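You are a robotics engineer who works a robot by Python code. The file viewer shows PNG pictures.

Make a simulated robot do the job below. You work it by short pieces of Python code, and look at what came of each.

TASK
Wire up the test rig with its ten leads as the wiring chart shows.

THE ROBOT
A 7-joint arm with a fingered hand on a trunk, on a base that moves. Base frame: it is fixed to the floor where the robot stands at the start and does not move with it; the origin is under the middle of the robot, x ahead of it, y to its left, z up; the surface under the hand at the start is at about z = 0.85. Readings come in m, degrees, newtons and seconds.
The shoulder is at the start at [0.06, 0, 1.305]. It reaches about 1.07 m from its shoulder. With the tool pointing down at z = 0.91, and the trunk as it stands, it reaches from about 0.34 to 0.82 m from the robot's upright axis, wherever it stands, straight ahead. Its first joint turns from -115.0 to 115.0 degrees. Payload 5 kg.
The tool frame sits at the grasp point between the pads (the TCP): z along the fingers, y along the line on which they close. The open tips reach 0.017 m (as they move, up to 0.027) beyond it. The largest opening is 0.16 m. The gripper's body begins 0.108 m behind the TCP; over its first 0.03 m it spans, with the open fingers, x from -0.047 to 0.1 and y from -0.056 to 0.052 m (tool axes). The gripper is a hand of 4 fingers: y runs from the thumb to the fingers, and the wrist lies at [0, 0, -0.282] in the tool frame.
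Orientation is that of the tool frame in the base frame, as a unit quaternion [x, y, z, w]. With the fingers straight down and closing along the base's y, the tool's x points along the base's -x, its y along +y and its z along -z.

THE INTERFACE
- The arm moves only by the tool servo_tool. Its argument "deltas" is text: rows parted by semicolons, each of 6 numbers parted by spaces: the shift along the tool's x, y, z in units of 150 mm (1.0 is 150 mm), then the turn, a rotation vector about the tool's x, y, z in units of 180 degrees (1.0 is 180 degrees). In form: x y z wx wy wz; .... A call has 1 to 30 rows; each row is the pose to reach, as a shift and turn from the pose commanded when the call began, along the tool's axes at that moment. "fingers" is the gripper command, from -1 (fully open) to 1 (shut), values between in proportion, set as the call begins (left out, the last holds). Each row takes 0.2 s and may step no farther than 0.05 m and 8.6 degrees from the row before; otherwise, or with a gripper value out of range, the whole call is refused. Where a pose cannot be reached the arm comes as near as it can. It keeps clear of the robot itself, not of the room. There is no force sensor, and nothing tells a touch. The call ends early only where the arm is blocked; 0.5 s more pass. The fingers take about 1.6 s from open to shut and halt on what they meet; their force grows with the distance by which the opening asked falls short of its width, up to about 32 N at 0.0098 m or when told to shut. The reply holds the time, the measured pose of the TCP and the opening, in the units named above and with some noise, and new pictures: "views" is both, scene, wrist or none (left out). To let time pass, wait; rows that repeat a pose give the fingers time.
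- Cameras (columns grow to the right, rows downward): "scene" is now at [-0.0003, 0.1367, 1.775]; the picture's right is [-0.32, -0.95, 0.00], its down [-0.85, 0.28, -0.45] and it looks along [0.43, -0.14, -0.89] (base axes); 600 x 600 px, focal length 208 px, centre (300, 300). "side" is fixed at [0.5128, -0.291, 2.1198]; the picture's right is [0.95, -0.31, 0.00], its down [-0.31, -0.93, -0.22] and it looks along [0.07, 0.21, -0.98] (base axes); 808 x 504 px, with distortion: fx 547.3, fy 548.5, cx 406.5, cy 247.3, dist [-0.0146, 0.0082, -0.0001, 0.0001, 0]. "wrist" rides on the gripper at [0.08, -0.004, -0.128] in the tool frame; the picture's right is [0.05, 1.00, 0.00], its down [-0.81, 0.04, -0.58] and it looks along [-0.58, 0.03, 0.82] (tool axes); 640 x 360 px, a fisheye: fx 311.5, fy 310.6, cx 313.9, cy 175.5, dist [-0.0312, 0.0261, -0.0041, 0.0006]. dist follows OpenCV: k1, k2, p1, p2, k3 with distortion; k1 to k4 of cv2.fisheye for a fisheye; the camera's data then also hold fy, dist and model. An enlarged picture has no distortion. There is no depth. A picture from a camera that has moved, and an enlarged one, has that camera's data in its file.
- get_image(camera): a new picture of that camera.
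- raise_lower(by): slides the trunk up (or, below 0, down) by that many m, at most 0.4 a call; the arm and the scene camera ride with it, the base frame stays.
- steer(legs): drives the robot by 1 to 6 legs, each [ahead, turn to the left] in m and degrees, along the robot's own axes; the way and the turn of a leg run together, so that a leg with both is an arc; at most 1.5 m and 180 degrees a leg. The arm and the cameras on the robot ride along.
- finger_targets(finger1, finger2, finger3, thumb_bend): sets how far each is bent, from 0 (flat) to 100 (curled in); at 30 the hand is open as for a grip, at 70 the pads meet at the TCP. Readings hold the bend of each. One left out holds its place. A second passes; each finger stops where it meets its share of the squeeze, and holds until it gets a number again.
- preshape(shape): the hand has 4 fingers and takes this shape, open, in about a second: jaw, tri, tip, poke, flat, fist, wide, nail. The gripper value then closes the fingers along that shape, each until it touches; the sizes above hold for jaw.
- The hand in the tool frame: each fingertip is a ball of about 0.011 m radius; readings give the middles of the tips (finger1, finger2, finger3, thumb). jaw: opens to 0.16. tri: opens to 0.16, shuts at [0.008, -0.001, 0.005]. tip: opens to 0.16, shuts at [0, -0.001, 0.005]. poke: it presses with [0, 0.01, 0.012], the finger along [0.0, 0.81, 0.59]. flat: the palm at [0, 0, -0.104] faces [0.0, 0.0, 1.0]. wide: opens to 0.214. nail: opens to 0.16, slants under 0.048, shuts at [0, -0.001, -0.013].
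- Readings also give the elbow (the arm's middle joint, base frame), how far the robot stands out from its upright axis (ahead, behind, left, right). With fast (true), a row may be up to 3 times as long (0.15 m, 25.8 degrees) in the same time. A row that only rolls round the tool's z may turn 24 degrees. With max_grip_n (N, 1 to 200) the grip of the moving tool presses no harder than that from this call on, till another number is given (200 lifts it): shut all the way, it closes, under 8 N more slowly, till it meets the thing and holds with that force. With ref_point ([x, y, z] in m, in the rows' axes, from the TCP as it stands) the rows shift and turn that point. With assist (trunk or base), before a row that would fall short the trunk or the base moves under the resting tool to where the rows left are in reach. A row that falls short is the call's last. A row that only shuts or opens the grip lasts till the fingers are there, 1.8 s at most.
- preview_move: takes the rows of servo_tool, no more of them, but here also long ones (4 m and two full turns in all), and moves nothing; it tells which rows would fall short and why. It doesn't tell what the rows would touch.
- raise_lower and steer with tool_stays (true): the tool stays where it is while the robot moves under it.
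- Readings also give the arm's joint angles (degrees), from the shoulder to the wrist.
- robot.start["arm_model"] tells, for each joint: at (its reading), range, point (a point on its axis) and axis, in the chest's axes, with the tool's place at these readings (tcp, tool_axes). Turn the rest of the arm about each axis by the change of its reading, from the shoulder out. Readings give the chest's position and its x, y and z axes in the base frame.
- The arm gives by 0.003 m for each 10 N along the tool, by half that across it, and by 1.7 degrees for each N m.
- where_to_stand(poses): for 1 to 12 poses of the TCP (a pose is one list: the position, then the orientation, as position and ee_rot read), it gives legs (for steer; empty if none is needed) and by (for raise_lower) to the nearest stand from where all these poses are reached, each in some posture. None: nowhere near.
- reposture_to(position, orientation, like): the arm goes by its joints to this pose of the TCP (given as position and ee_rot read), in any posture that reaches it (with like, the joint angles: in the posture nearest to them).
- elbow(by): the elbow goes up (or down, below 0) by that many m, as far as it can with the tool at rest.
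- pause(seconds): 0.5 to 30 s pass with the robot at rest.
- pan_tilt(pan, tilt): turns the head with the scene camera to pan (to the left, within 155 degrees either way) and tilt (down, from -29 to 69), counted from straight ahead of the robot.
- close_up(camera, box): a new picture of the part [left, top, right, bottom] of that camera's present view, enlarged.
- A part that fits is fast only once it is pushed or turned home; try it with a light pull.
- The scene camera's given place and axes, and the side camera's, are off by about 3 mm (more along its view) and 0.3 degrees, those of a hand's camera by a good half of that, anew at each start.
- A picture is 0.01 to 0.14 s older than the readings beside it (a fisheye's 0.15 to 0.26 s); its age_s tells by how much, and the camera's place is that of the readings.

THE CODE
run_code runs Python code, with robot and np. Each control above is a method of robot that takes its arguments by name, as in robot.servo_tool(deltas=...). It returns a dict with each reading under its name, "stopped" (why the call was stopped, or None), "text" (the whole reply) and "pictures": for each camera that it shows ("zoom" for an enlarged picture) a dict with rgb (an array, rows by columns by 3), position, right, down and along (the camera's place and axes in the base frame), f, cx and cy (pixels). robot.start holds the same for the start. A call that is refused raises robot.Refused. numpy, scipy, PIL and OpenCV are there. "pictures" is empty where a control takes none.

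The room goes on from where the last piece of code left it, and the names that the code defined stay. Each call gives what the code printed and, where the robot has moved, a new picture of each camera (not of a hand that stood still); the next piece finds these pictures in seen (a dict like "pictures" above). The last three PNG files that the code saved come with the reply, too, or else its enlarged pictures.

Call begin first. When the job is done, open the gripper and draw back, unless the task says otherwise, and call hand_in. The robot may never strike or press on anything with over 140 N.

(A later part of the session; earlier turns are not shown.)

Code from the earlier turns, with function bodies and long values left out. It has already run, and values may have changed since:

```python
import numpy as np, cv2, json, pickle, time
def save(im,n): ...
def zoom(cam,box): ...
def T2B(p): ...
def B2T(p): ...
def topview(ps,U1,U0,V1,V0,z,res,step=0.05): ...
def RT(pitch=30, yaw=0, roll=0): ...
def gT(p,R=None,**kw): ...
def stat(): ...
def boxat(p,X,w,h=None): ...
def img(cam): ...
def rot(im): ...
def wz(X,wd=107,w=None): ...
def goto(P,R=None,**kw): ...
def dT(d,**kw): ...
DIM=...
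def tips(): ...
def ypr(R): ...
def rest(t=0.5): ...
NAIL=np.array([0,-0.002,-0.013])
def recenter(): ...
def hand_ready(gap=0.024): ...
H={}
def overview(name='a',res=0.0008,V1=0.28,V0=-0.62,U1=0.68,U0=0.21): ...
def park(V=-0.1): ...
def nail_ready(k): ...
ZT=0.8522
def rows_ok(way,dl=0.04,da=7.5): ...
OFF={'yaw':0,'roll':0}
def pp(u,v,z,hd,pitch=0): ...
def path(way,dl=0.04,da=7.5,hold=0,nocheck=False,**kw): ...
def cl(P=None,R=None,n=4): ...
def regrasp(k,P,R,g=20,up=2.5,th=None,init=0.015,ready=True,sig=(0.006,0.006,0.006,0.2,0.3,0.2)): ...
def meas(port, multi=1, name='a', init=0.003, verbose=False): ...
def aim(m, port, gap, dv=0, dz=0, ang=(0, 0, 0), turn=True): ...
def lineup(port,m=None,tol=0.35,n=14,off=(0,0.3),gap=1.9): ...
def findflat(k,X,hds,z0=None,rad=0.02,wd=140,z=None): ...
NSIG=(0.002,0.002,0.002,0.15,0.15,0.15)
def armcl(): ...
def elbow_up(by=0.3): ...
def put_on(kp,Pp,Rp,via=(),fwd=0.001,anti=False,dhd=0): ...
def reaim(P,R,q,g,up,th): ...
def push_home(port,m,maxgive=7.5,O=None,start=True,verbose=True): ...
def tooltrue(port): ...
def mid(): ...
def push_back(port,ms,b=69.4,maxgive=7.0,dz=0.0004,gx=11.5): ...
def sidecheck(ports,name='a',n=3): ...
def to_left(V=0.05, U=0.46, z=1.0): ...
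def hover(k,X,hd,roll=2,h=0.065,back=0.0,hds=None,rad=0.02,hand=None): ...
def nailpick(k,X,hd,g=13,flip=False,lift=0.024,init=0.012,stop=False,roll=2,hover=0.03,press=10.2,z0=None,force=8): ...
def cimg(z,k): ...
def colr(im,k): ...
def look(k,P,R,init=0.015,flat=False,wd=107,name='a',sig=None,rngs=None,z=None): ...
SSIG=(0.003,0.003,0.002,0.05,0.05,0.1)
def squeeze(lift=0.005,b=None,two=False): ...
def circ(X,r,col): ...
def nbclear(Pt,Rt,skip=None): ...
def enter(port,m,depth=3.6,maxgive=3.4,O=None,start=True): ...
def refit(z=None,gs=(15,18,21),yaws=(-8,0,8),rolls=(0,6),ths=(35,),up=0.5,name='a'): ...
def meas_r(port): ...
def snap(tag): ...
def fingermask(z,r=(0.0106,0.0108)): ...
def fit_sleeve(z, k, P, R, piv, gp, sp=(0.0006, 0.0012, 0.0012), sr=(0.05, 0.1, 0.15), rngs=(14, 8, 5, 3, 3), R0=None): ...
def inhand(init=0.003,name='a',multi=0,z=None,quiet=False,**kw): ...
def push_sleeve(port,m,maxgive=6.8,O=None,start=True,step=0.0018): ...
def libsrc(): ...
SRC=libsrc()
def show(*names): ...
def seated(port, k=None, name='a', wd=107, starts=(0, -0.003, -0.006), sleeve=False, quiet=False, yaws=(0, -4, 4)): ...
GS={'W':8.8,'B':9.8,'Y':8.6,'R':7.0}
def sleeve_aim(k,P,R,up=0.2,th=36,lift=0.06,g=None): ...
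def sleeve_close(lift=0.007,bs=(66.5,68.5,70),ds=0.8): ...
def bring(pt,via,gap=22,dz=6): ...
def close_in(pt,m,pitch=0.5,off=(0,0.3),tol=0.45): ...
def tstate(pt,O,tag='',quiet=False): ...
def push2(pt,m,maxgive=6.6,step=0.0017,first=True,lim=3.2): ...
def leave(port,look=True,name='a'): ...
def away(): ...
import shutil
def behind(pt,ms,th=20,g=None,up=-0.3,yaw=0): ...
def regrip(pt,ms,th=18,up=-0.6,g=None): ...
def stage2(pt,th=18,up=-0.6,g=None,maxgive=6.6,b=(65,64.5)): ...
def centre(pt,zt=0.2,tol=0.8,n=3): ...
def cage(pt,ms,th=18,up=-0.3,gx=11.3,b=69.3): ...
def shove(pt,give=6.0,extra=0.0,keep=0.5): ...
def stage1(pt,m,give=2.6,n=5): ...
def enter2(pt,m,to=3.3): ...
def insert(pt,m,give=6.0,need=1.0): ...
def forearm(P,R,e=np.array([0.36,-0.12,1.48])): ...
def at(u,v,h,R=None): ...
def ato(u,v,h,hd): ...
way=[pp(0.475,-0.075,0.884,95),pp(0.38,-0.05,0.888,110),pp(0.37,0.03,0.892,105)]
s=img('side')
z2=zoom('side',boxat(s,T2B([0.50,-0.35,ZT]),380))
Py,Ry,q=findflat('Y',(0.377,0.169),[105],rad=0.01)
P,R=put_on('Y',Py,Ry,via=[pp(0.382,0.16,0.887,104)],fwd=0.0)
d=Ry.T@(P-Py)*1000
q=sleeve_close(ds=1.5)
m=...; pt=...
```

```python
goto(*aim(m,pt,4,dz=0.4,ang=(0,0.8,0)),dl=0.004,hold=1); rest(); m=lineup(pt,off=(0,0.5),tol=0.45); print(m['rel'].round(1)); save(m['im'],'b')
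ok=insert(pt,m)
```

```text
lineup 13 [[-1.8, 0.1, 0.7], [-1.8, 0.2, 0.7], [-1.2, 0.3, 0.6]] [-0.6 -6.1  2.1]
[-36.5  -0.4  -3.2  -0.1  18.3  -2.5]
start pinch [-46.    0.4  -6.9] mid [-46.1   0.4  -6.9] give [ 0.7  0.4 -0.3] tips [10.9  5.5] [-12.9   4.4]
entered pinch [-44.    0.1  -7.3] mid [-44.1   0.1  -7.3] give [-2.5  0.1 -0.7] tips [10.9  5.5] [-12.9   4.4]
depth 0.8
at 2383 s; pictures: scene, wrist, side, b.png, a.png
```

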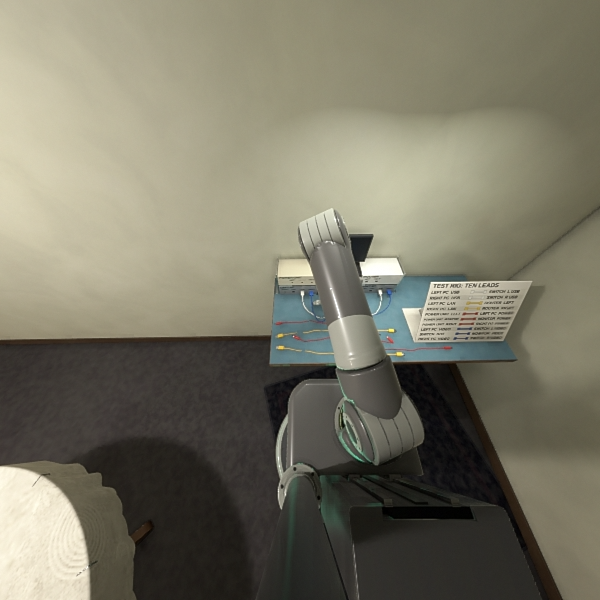

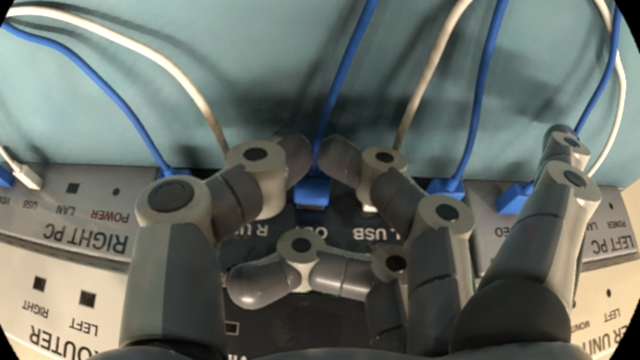

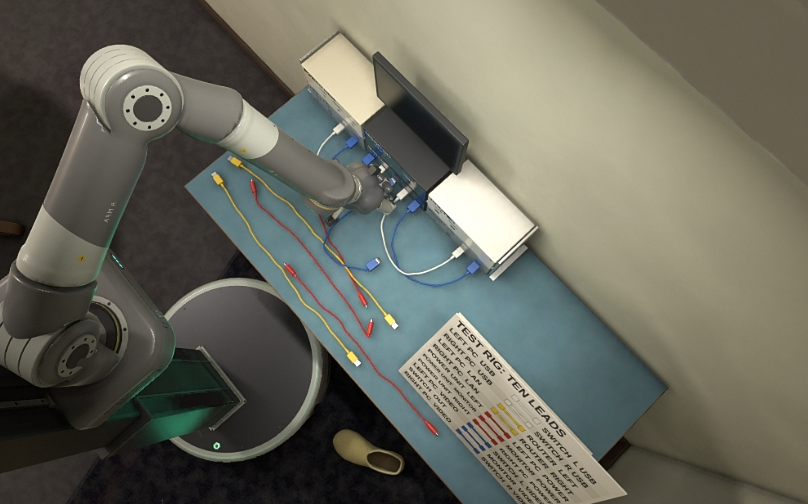

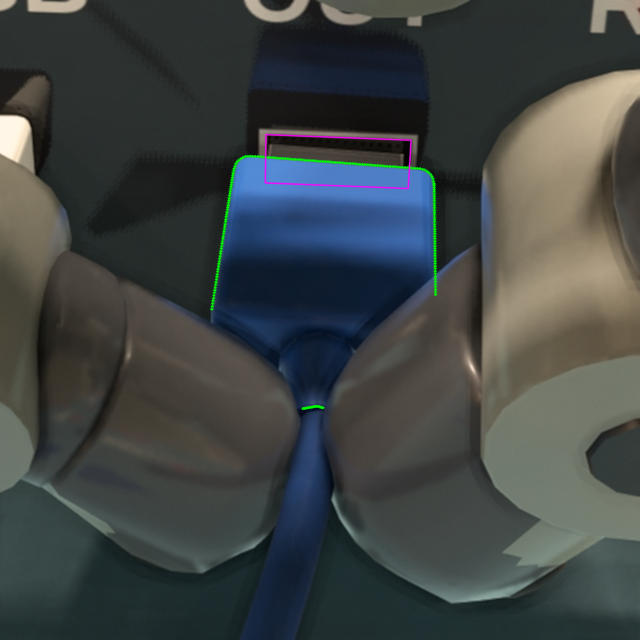

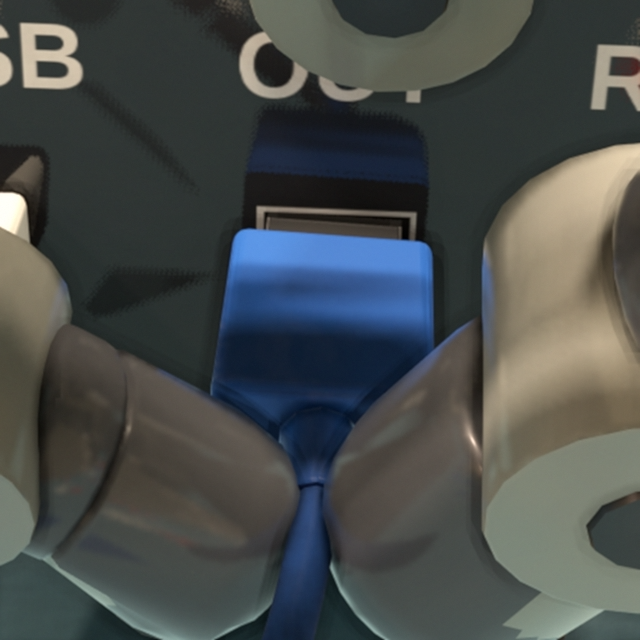

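```python
dT([-0.0007,0,0.005],dl=0.002,hold=1,nocheck=True); rest(); m=meas(pt,multi=1,name='b'); p,md,gv,z=tstate(pt,H['O'])
if abs(m['ypr'][1])<2.5 and abs(md[1])<1.5 and np.linalg.norm(np.subtract(*tips()))>0.0225: p,md,gv=shove(pt)
```

```text
SW_OUT tip [0.9 0.3 1.1] sh [-8.1  0.4  1.2] ypr [-0.2  0.6  0.4] | hand [-35.7  -0.3  -3.5] [-0.5 24.9 -0.7] inl 0.98 n 26 e 4.6
 pinch [-43.9   0.   -1.8] mid [-44.    0.   -1.8] give [-1.6 -0.  -0.2] tips [10.9  5.5] [-12.9   4.4]
before pinch [-43.9   0.   -1.8] mid [-44.    0.   -1.8] give [-1.6 -0.  -0.2] tips [10.9  5.5] [-12.9   4.4]
after 12.1 pinch [-37.8  -0.9  -1.3] mid [-37.1  -0.4  -2.3] give [-1.1 -1.   0.3] tips [11.8  7.8] [-12.7   4.5]
at 2386 s; pictures: scene, wrist, side, b.png, a.png
```

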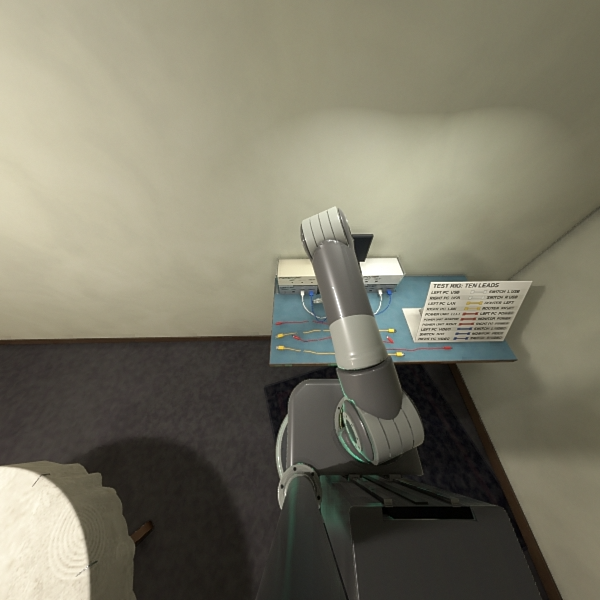

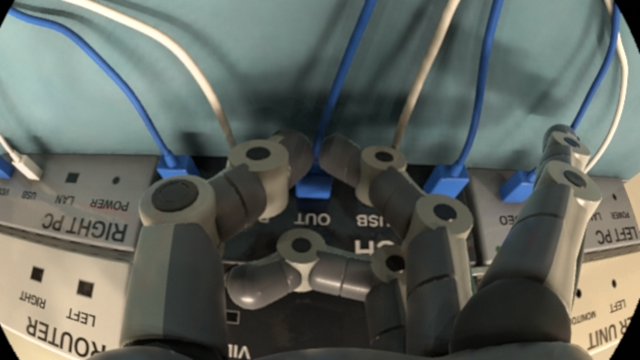

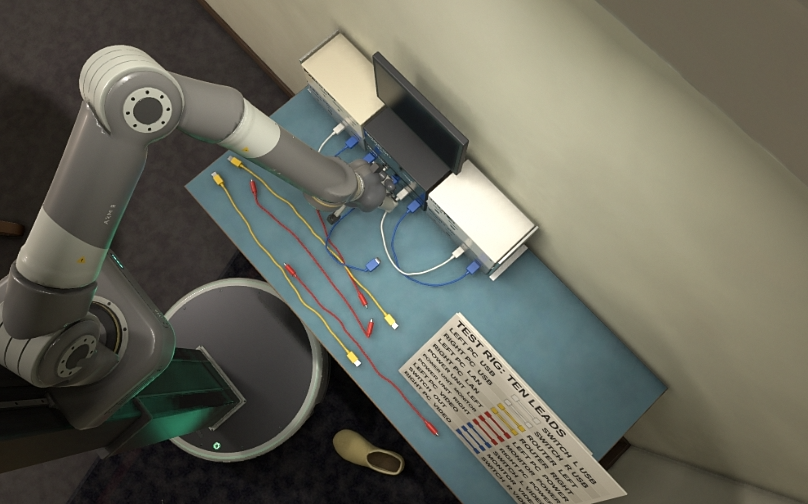

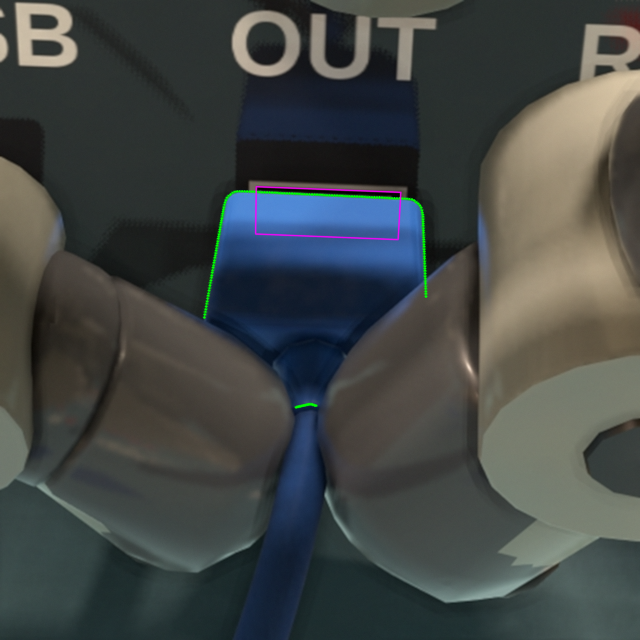

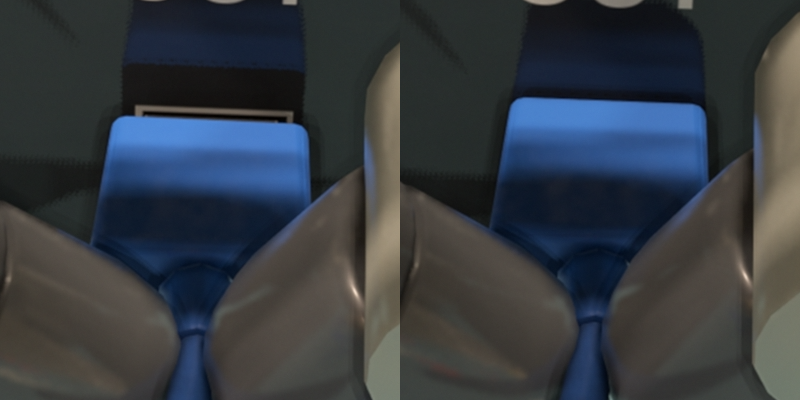

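```python
s=SRC['lineup'][1].replace("gap=1.9):","gap=2.7):").replace("e[0]>=-1.0","e[0]>=-1.5").replace("e[0]>-2.6","e[0]>-3.6").replace("else 3.0","else 3.4").replace("n=14","n=8")
s+='\n'+SRC['fit_sleeve'][1].replace("sp=(0.0006,0.0012,0.0012)","sp=(0.00015,0.0012,0.0012)").replace("-0.5*((x[:3]/sp)**2).sum())","-0.5*((x[:3]/np.maximum(sp,0.0006))**2).sum())")+'\n'
open('lib63.py','w').write(s); exec(s)
ms=leave(pt,name=None); away(); park(); rest(); overview('b'); sidecheck(['SW_LUSB','SW_OUT','SW_RUSB','RPC_VIDEO'],'c')
```

```text
SW_OUT shoulder [-1.8 -0.   1.3] [ 0.   0.1 -0.1] hand [-37.9   0.2  13.5  -0.7  24.4  -0.3] inl 0.86
at 2397 s; pictures: scene, wrist, side, b.png, c.png
```

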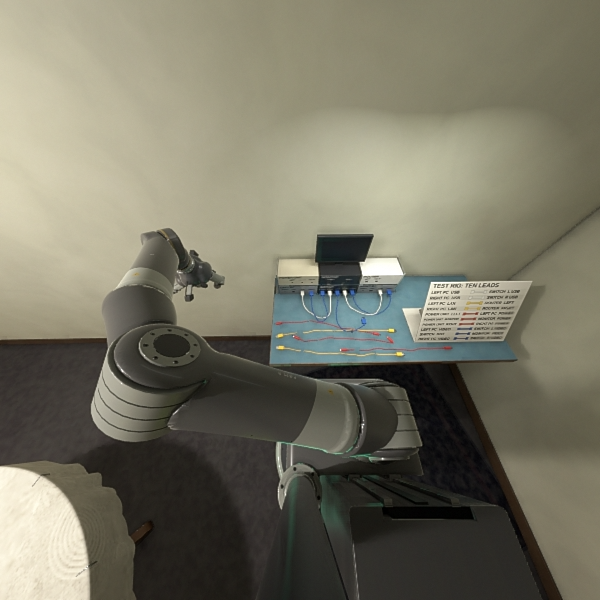

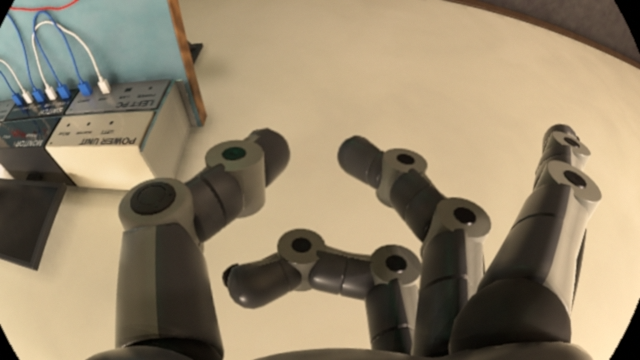

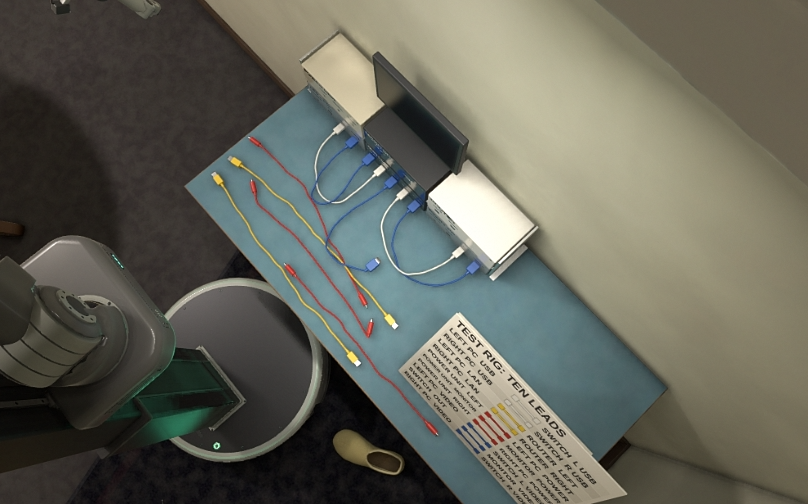

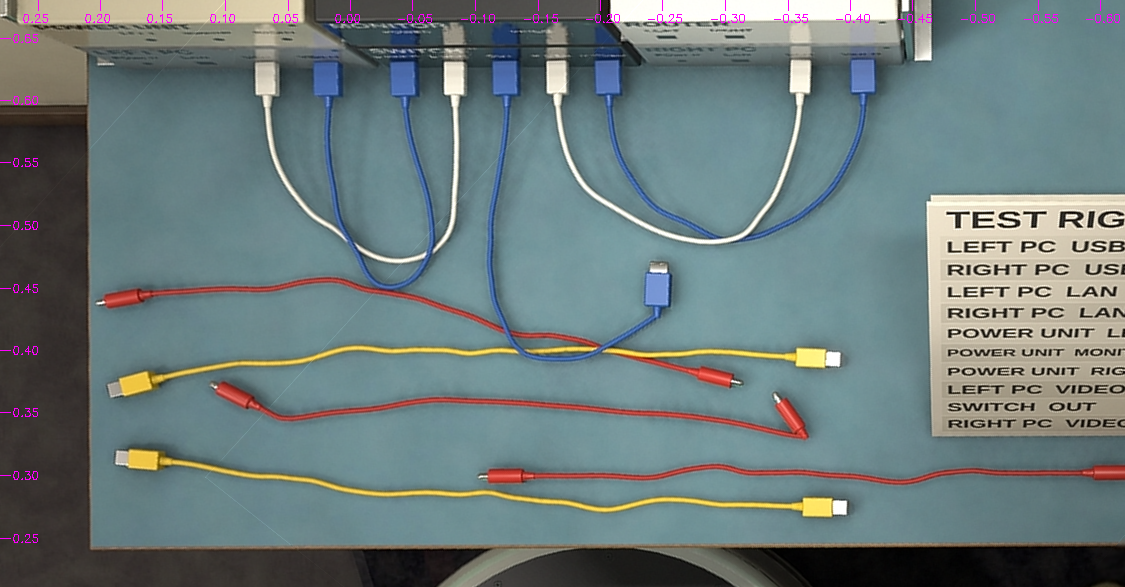

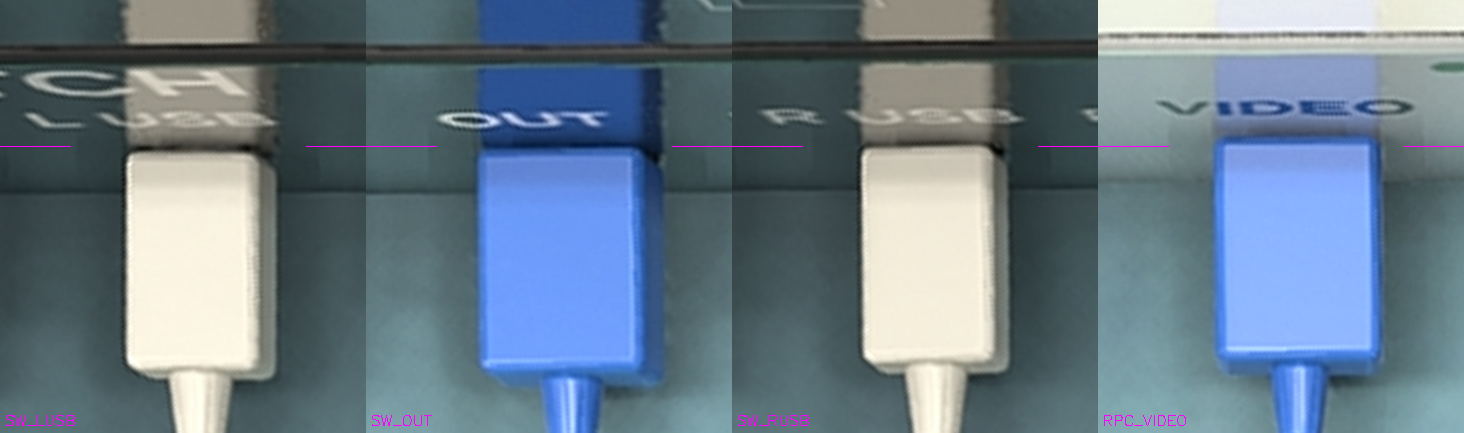

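```python
gT([0.46,0.10,1.08],RT(20,0)); elbow_up(0.25); nail_ready('B')
way=[(T2B([0.45,-0.2,1.0]),RT(10,-30)),(T2B([0.42,-0.31,0.97]),RT(0,-88,2))]
print(rows_ok(way)); path(way); rest(); recenter(); print(armcl())
Py,Ry,q=hover('Y',(0.394,-0.368),-91,back=-0.01); im1=q['im']
R=RT(0,0,3); way=[(T2B([0.449,-0.243,ZT+0.08])-R@NAIL,R)]
print(rows_ok(way)); path(way); rest(); recenter(); print(armcl())
ok=nailpick('B',(0.462,-0.243),0,g=13,press=13.5,roll=3); print(ok); save(im1,'b')
```

```text
('elbow', [0.11, 0.07, 1.63], 'chart', 566, 'mon', 314) [-59.1, 24.1, -37.6, 127.4, -152.0, -18.1, 98.4]
True
('elbow', [0.29, -0.07, 1.53], 'chart', 166, 'mon', 228)
found Y [ 0.3956 -0.381   0.8586] [-93.2   2.5   0.4] inl 1.00
True
('elbow', [0.3, -0.1, 1.52], 'chart', 178, 'mon', 178)
found B [ 0.4642 -0.2468  0.8584] [-2.8  0.8  0. ] inl 0.99
[-12.7   0.6   8.2] h 13.6 inl 0.85
   in hand [-12.4   3.3  -7.7] [-0.1  1.  12.3] inl 0.67 sc 146 T [ 0.4635 -0.2464  0.8799] [-2.6  1.  -9. ]
gap 37.5 [14.0, 72.0, 13.0, 57.0]
True
at 2426 s; pictures: scene, wrist, side, a.png, b.png
```

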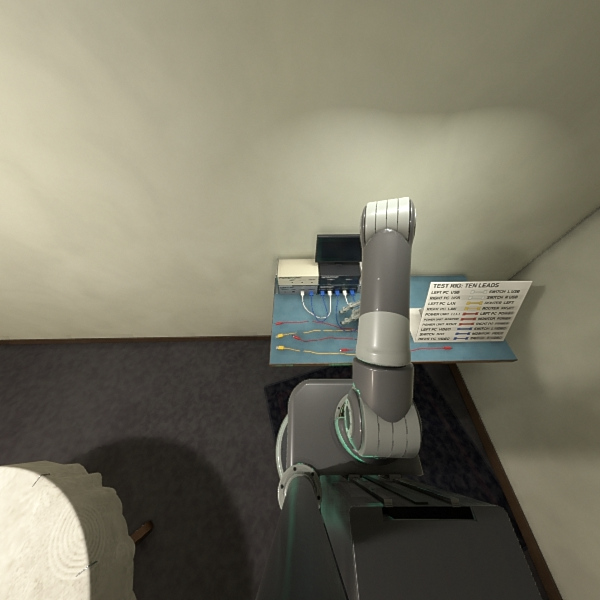

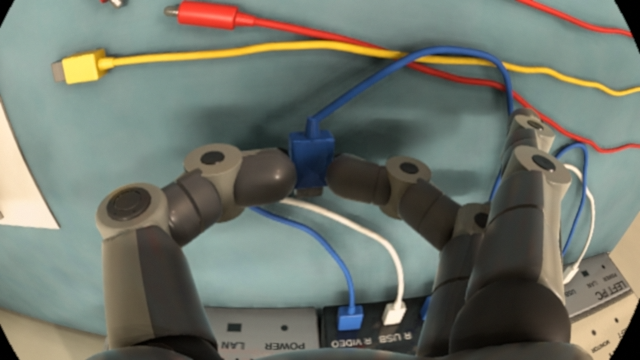

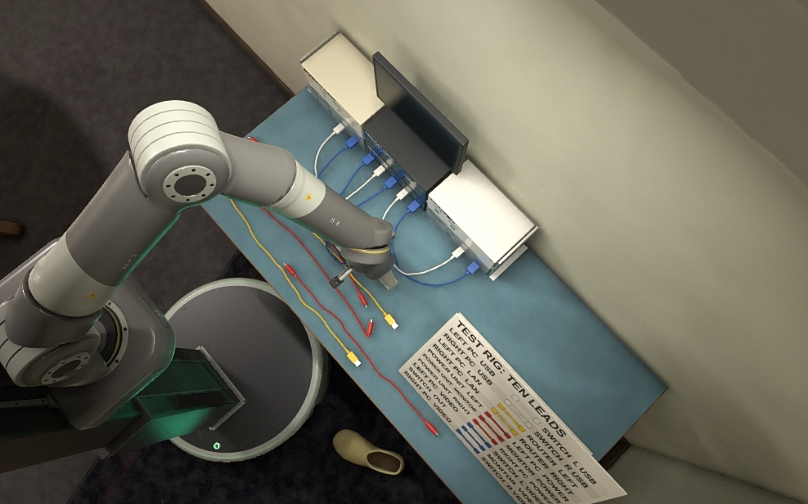

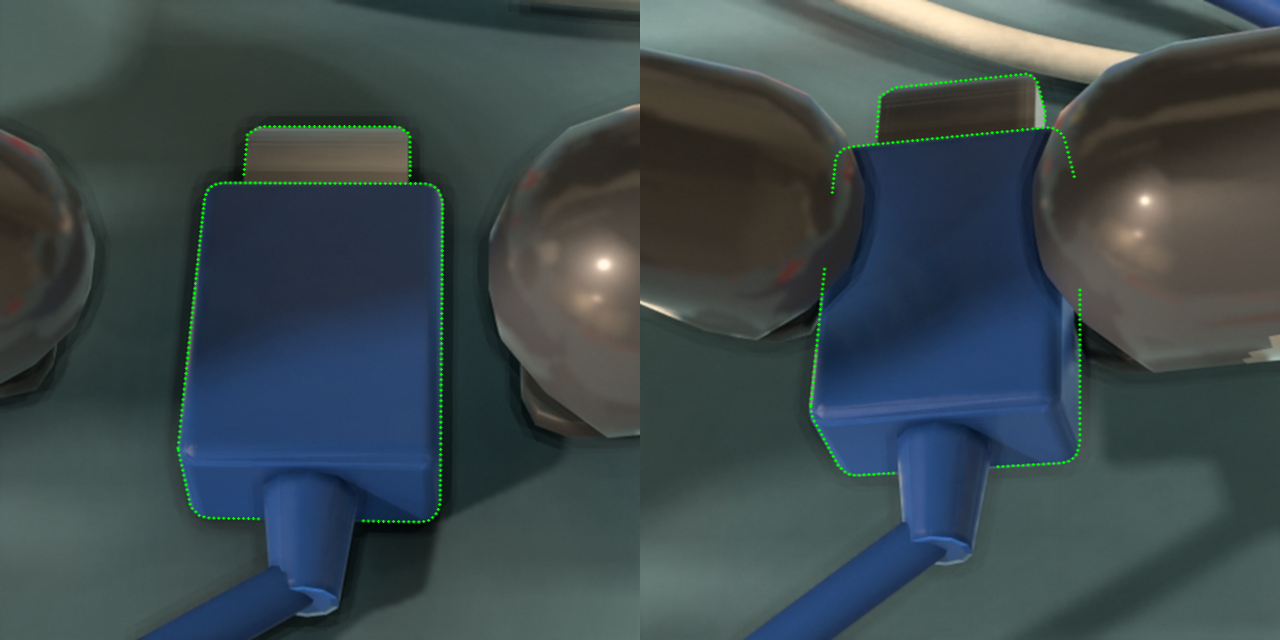

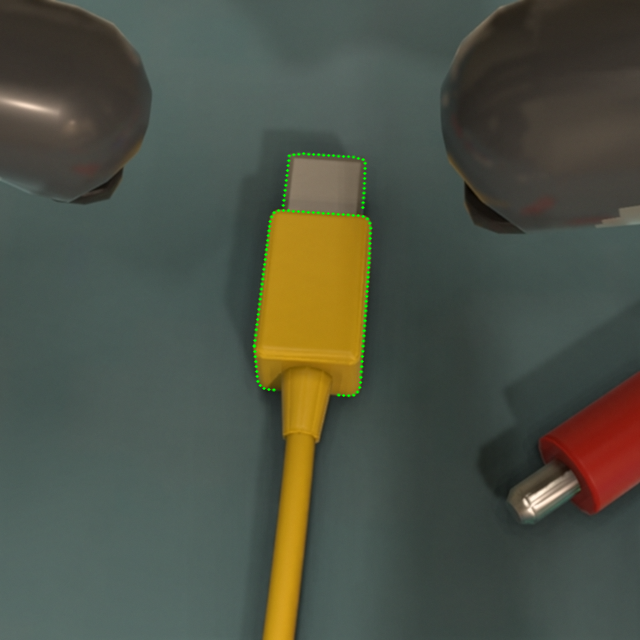

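```python
open('lib64.py','w').write('''
def sleeve_aim(k,P,R,up=-0.3,th=21,lift=0.06,g=None,gap=0.021):
    OFF['yaw']=OFF['roll']=0; H['sleeve']=0
    if lift: dT([0,0,lift],dl=0.02)
    hand_ready(gap); regrasp(k,P,R,g=g or DIM[k]['L']+GS[k],up=up,th=th,init=0.006,sig=SSIG,ready=False)
''')
exec(open('lib64.py').read())
P,R=put_on('Y',Py,Ry,via=[pp(0.445,-0.29,0.888,-50),pp(0.41,-0.355,0.885,-88)],fwd=0.0)
shutil.copy('a.png','b.png')
d=Ry.T@(P-Py)*1000; print(d.round(1))
if abs(ypr(R)[2])<6 and B2T(P)[2]>0.867 and d[0]<6: sleeve_aim('B',P,R,gap=0.019); print(armcl())
```

```text
in hand [-12.7   3.2  -7.4] [ 0.   0.4 12.5] inl 0.83 sc 173 T [ 0.3977 -0.3837  0.8719] [-93.2  -0.1   0.2]
   in hand [-12.8   3.2  -7.2] [ 0.   0.2 12.6] inl 0.83 sc 170 T [ 0.3963 -0.3818  0.8724] [-93.2  -0.4   0. ]
plug B T [ 0.3949 -0.3819  0.8717] ypr [-99.2   0.1  -0.3] inl 0.98 n 313
moved [-0.4 -0.6  0.2] -6.0
[ 0.4 -0.5 13.1]
hand [0.0, 65.0, 100.0, 65.0] (array([-0.0002,  0.0211,  0.0072]), array([ 0.0011, -0.0233,  0.0041]))
plug B T [ 0.3939 -0.3832  0.8714] ypr [-99.2  -1.   -0.1] inl 0.86 n 244
plug B T [ 0.3951 -0.3831  0.8704] ypr [-99.3  -1.    0.1] inl 0.86 n 230
plug B T [ 0.396  -0.3832  0.8716] ypr [-99.2  -0.9  -0.1] inl 0.88 n 230
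(array([-36.0677,   0.2039,   0.1704]), array([ 0.1, 21.5,  0.2])) [(4.5, 'f2', 'table'), (5.7, 'th', 'table'), (16.3, 'f1', 'table')]
('elbow', [0.34, 0.0, 1.44], 'chart', 183, 'mon', 210)
at 2453 s; pictures: scene, wrist, side, b.png, a.png
```

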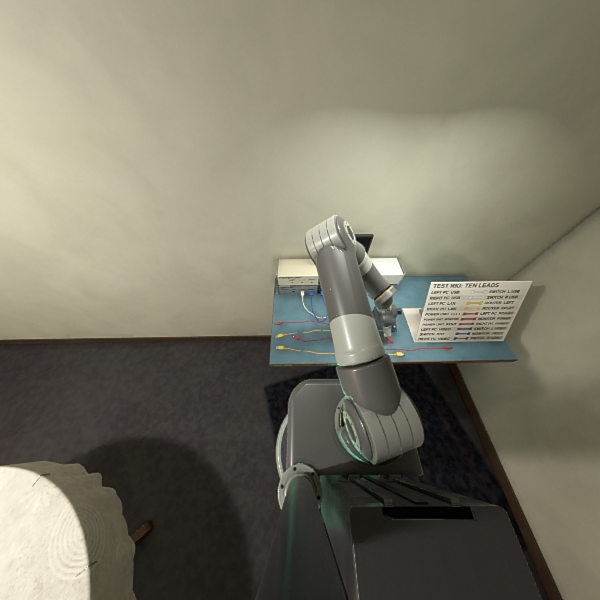

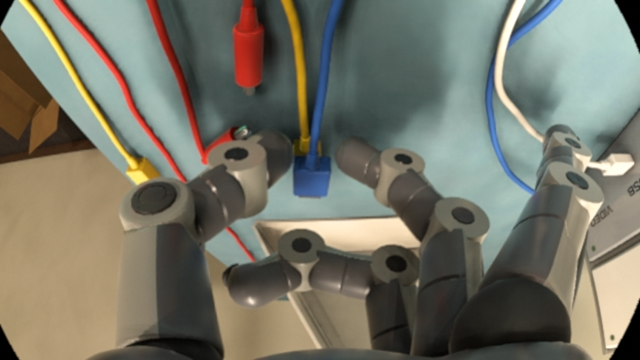

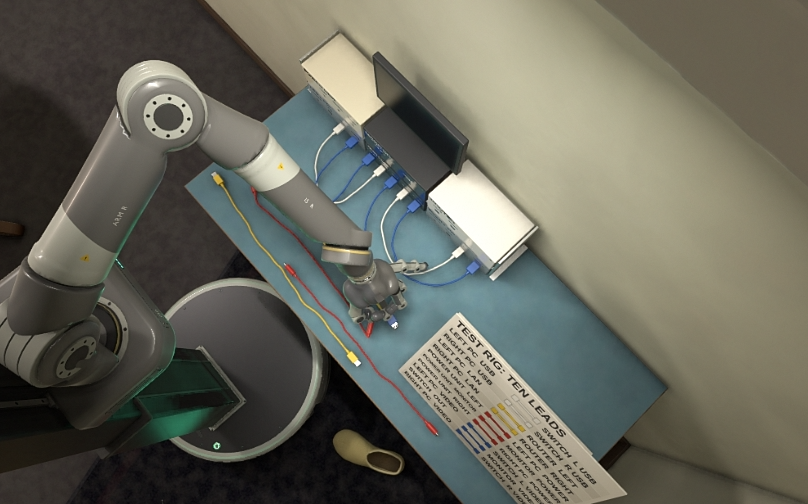

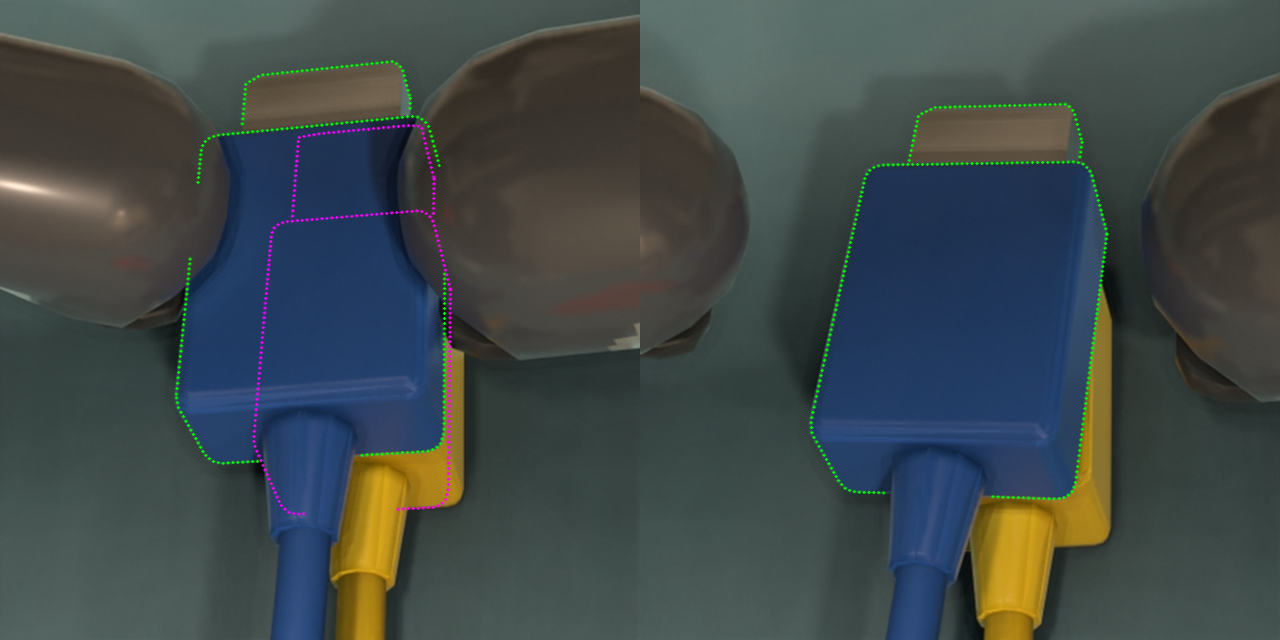

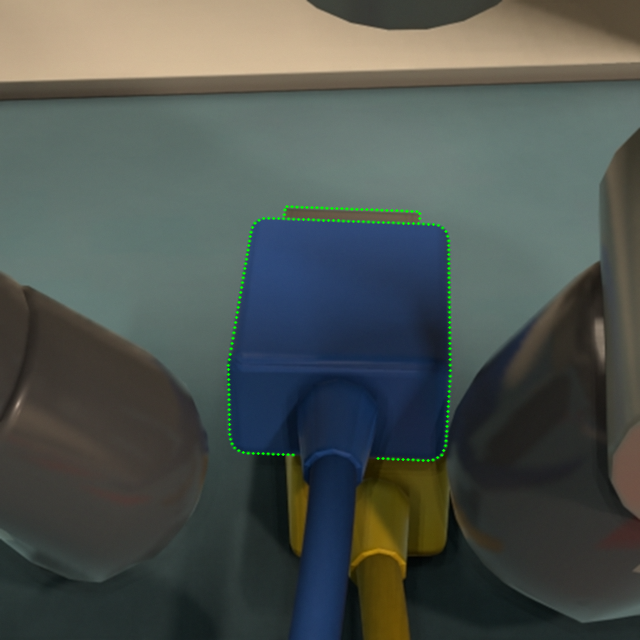

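```python
q=sleeve_close(ds=1.7); shutil.copy('a.png','b.png')
if q['inl']>0.7 and abs(ypr(H['R'])[1])<8:
    pt='MON_VIDEO'
    m=bring(pt,[pp(0.40,-0.378,0.905,-95),pp(0.47,-0.30,0.935,-45),pp(0.55,-0.19,0.962,-5)]); print(cl())
    save(np.hstack([m['im']]+[rot(z['rgb']) for z in m['zs'][1:]]),'a')
```

```text
d 25.4 25.4 [ 0.1 12.   6.9] [  0.  -13.2   3.4]
   in hand [-37.7  -0.   -0.9] [-2.2 22.8 -0.6] inl 0.85 sc 189 n 194 T [ 0.3976 -0.3844  0.8781] [-97.    0.5   0.7]
('elbow', [0.26, -0.15, 1.56], 'chart', 265, 'mon', 181)
MON_VIDEO tip [-22.1   0.8   5.1] sh [-31.1   0.9   5.3] ypr [-0.7  1.1 -2. ] | hand [-37.5  -0.4  -0.6] [-1.3 24.   1.5] inl 0.96 n 49 e 1.7
[(46.7, 'f3', 'rig'), (57.2, 'f2', 'rig'), (57.6, 'th', 'rig'), (90.3, 'f1', 'rig')]
at 2464 s; pictures: scene, wrist, side, b.png, a.png
```

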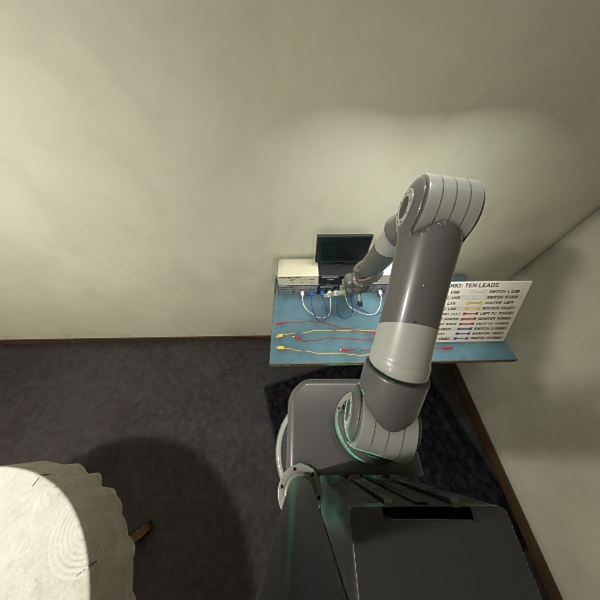

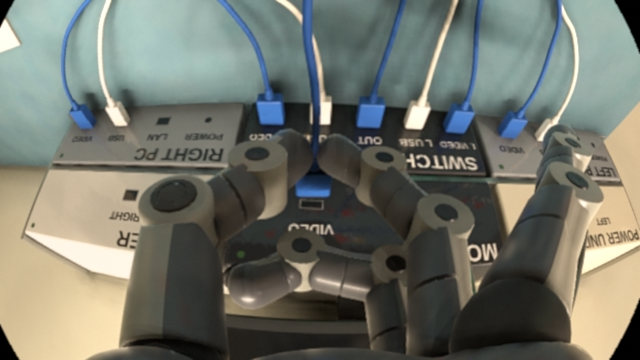

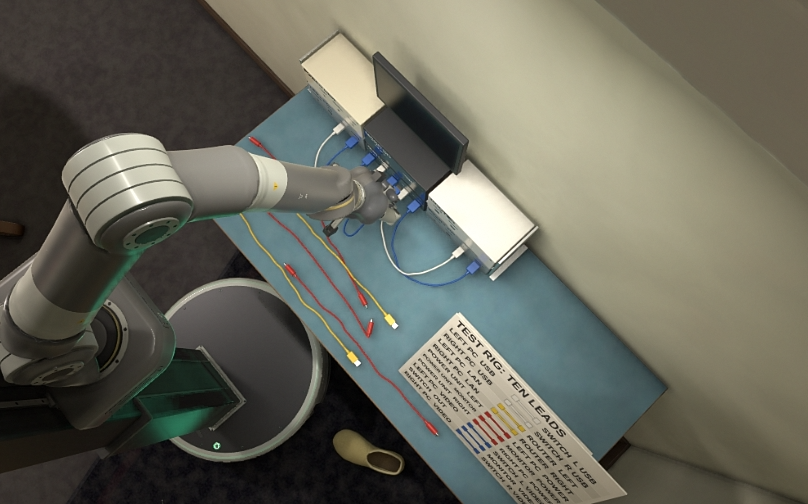

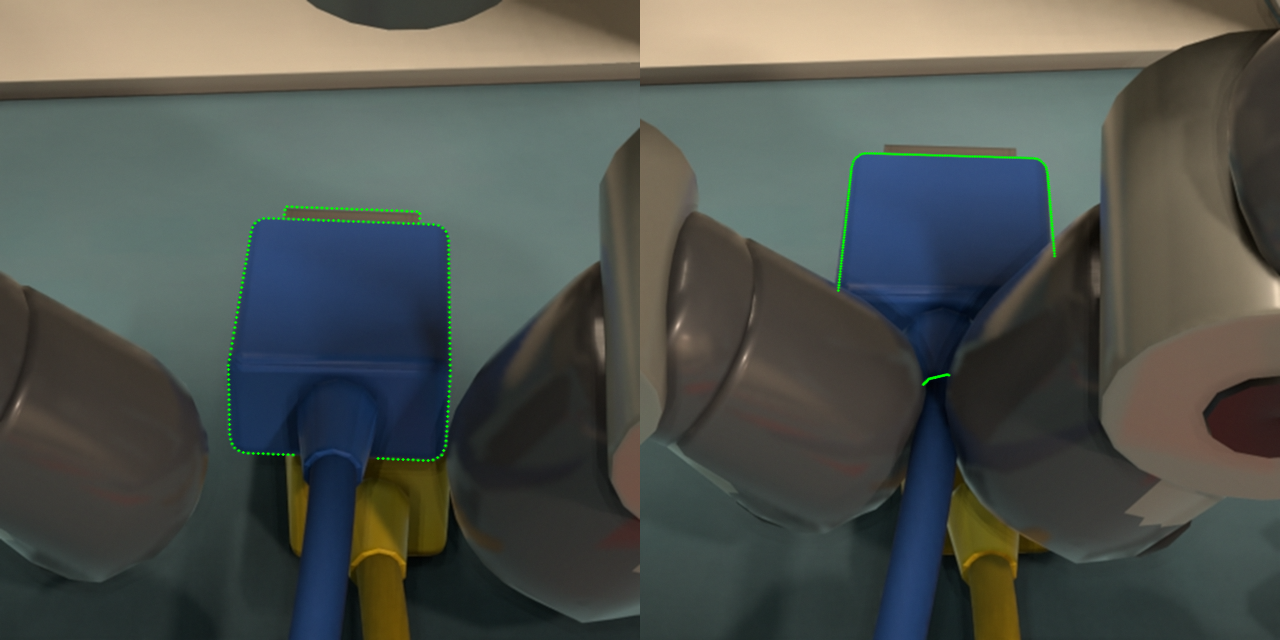

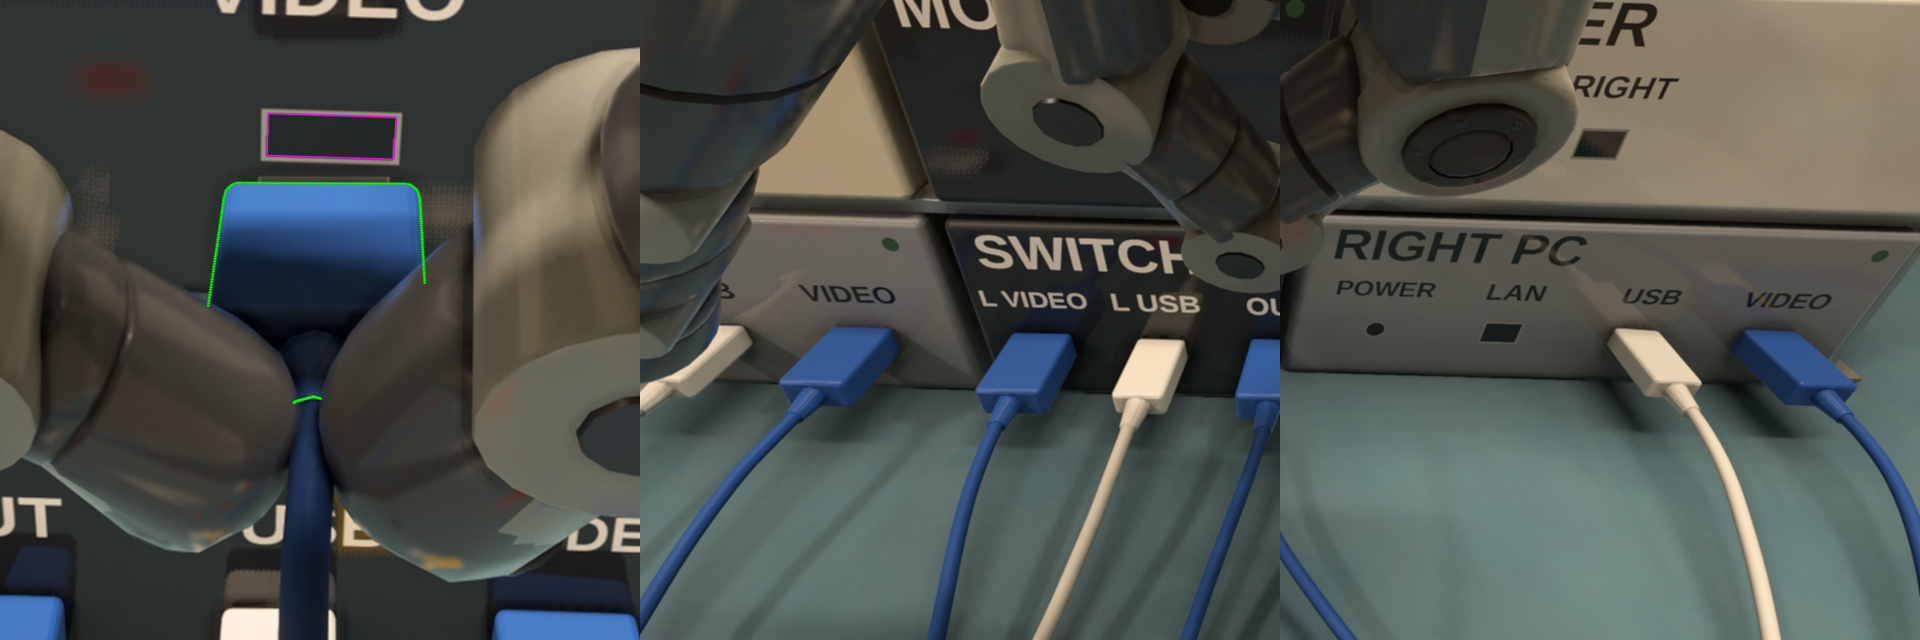

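```python
m=close_in(pt,m); print(m['tip'].round(1),m['rel'].round(1),cl(n=3)); save(m['im'],'b')
if abs(m['ypr'][1])<2.5 and abs(m['tip'][1])<0.7 and abs(m['tip'][2]-0.3)<0.7: ok=insert(pt,m)
```

```text
MON_VIDEO tip [-8.2 -0.1  0.1] sh [-17.2  -0.1   0.1] ypr [-0.3  0.2 -0.2] | hand [-37.5  -0.5  -0.7] [-1.2 24.   1.7] inl 0.95 n 48 e 2.1
lineup 3 [[-5.2, 0.5, 0.6], [-3.2, -0.2, -0.6], [-3.1, -0.1, 0.3]] [-0.3  0.2 -0.1]
[(np.float64(63.7), 'f2', 'SW_RUSB'), (np.float64(66.5), 'f2', 'SW_OUT'), (np.float64(67.5), 'th', 'SW_RVIDEO')]
[-3.1 -0.1  0.6] [-37.5  -0.5  -0.7  -1.2  24.    1.6] [(27.8, 'f3', 'rig'), (37.7, 'f2', 'rig'), (38.5, 'th', 'rig')]
start pinch [-49.5  -0.4   0.1] mid [-49.4   0.2   0.1] give [-0.2 -0.1  0.2] tips [12.   6.9] [-12.8   3.2]
entered pinch [-45.   -0.8  -0.6] mid [-44.9  -0.2  -0.6] give [-1.9 -0.4 -0.5] tips [12.   6.9] [-12.8   3.2]
depth 1.4
before pinch [-45.   -0.8  -0.6] mid [-44.9  -0.2  -0.6] give [-1.9 -0.4 -0.5] tips [12.   6.9] [-12.8   3.2]
after 12.9 pinch [-37.8  -0.4   0.2] mid [-37.1  -0.7  -0.8] give [-1.1 -0.   0.3] tips [10.9  6.9] [-13.5   5.4]
at 2471 s; pictures: scene, wrist, side, b.png, a.png
```

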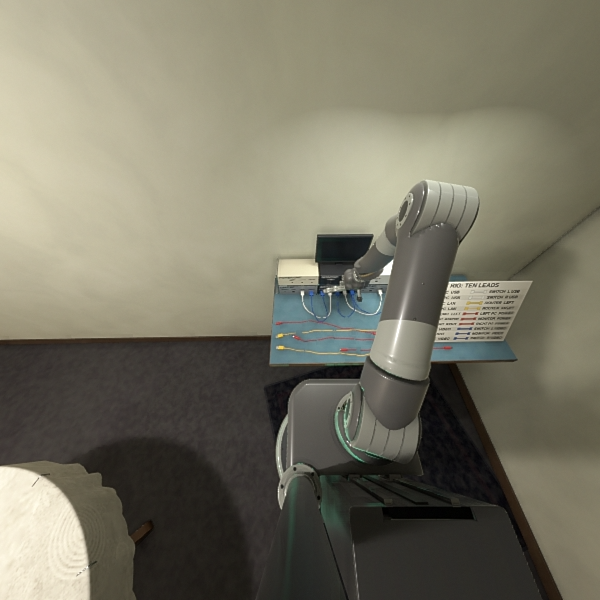

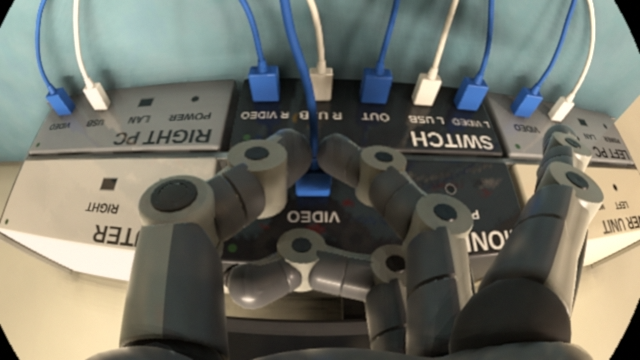

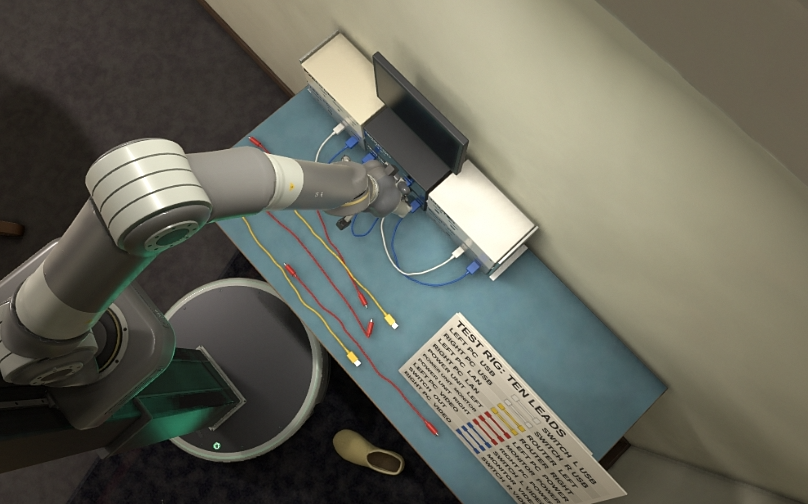

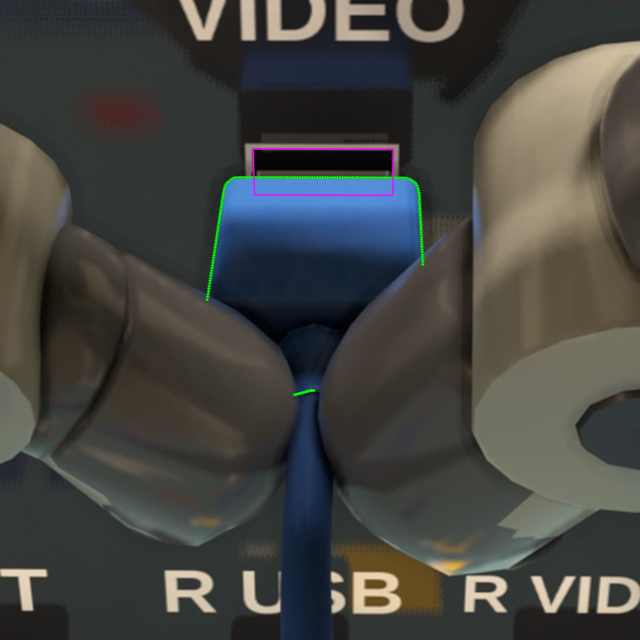

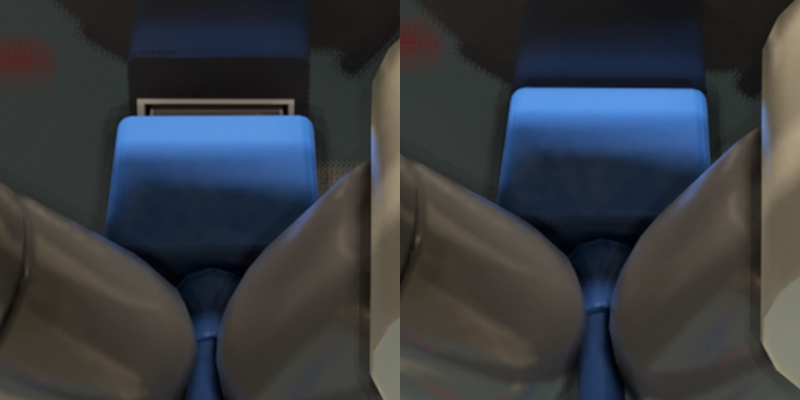

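```python
ms=leave(pt,name=None); away(); gT([0.50,-0.1,1.06]); elbow_up(0.1); park(); rest(); overview('b'); sidecheck(['MON_VIDEO','SW_OUT','SW_RVIDEO'],'c'); stat()
```

```text
MON_VIDEO shoulder [-1.3 -0.1  1.2] [ 0.1 -1.1 -0.2] hand [-37.9  -0.4  16.8  -1.4  22.8   1.3] inl 0.83
('elbow', [0.16, -0.08, 1.64], 'chart', 374, 'mon', 268) [-2.7, 21.9, -6.2, 130.0, -134.2, -7.0, 47.1]
T pos [0.4515 0.4213 1.1515] z [ 0.3451 -0.0101 -0.9385] y [ 0.0261  0.9997 -0.0011] w 0.1402 bend [0.0, 64.0, 100.0, 64.0] q [-87.7, 48.5, -52.9, 84.5, -136.6, -58.6, 141.4] t 2482.3
at 2482 s; pictures: scene, wrist, side, b.png, c.png
```

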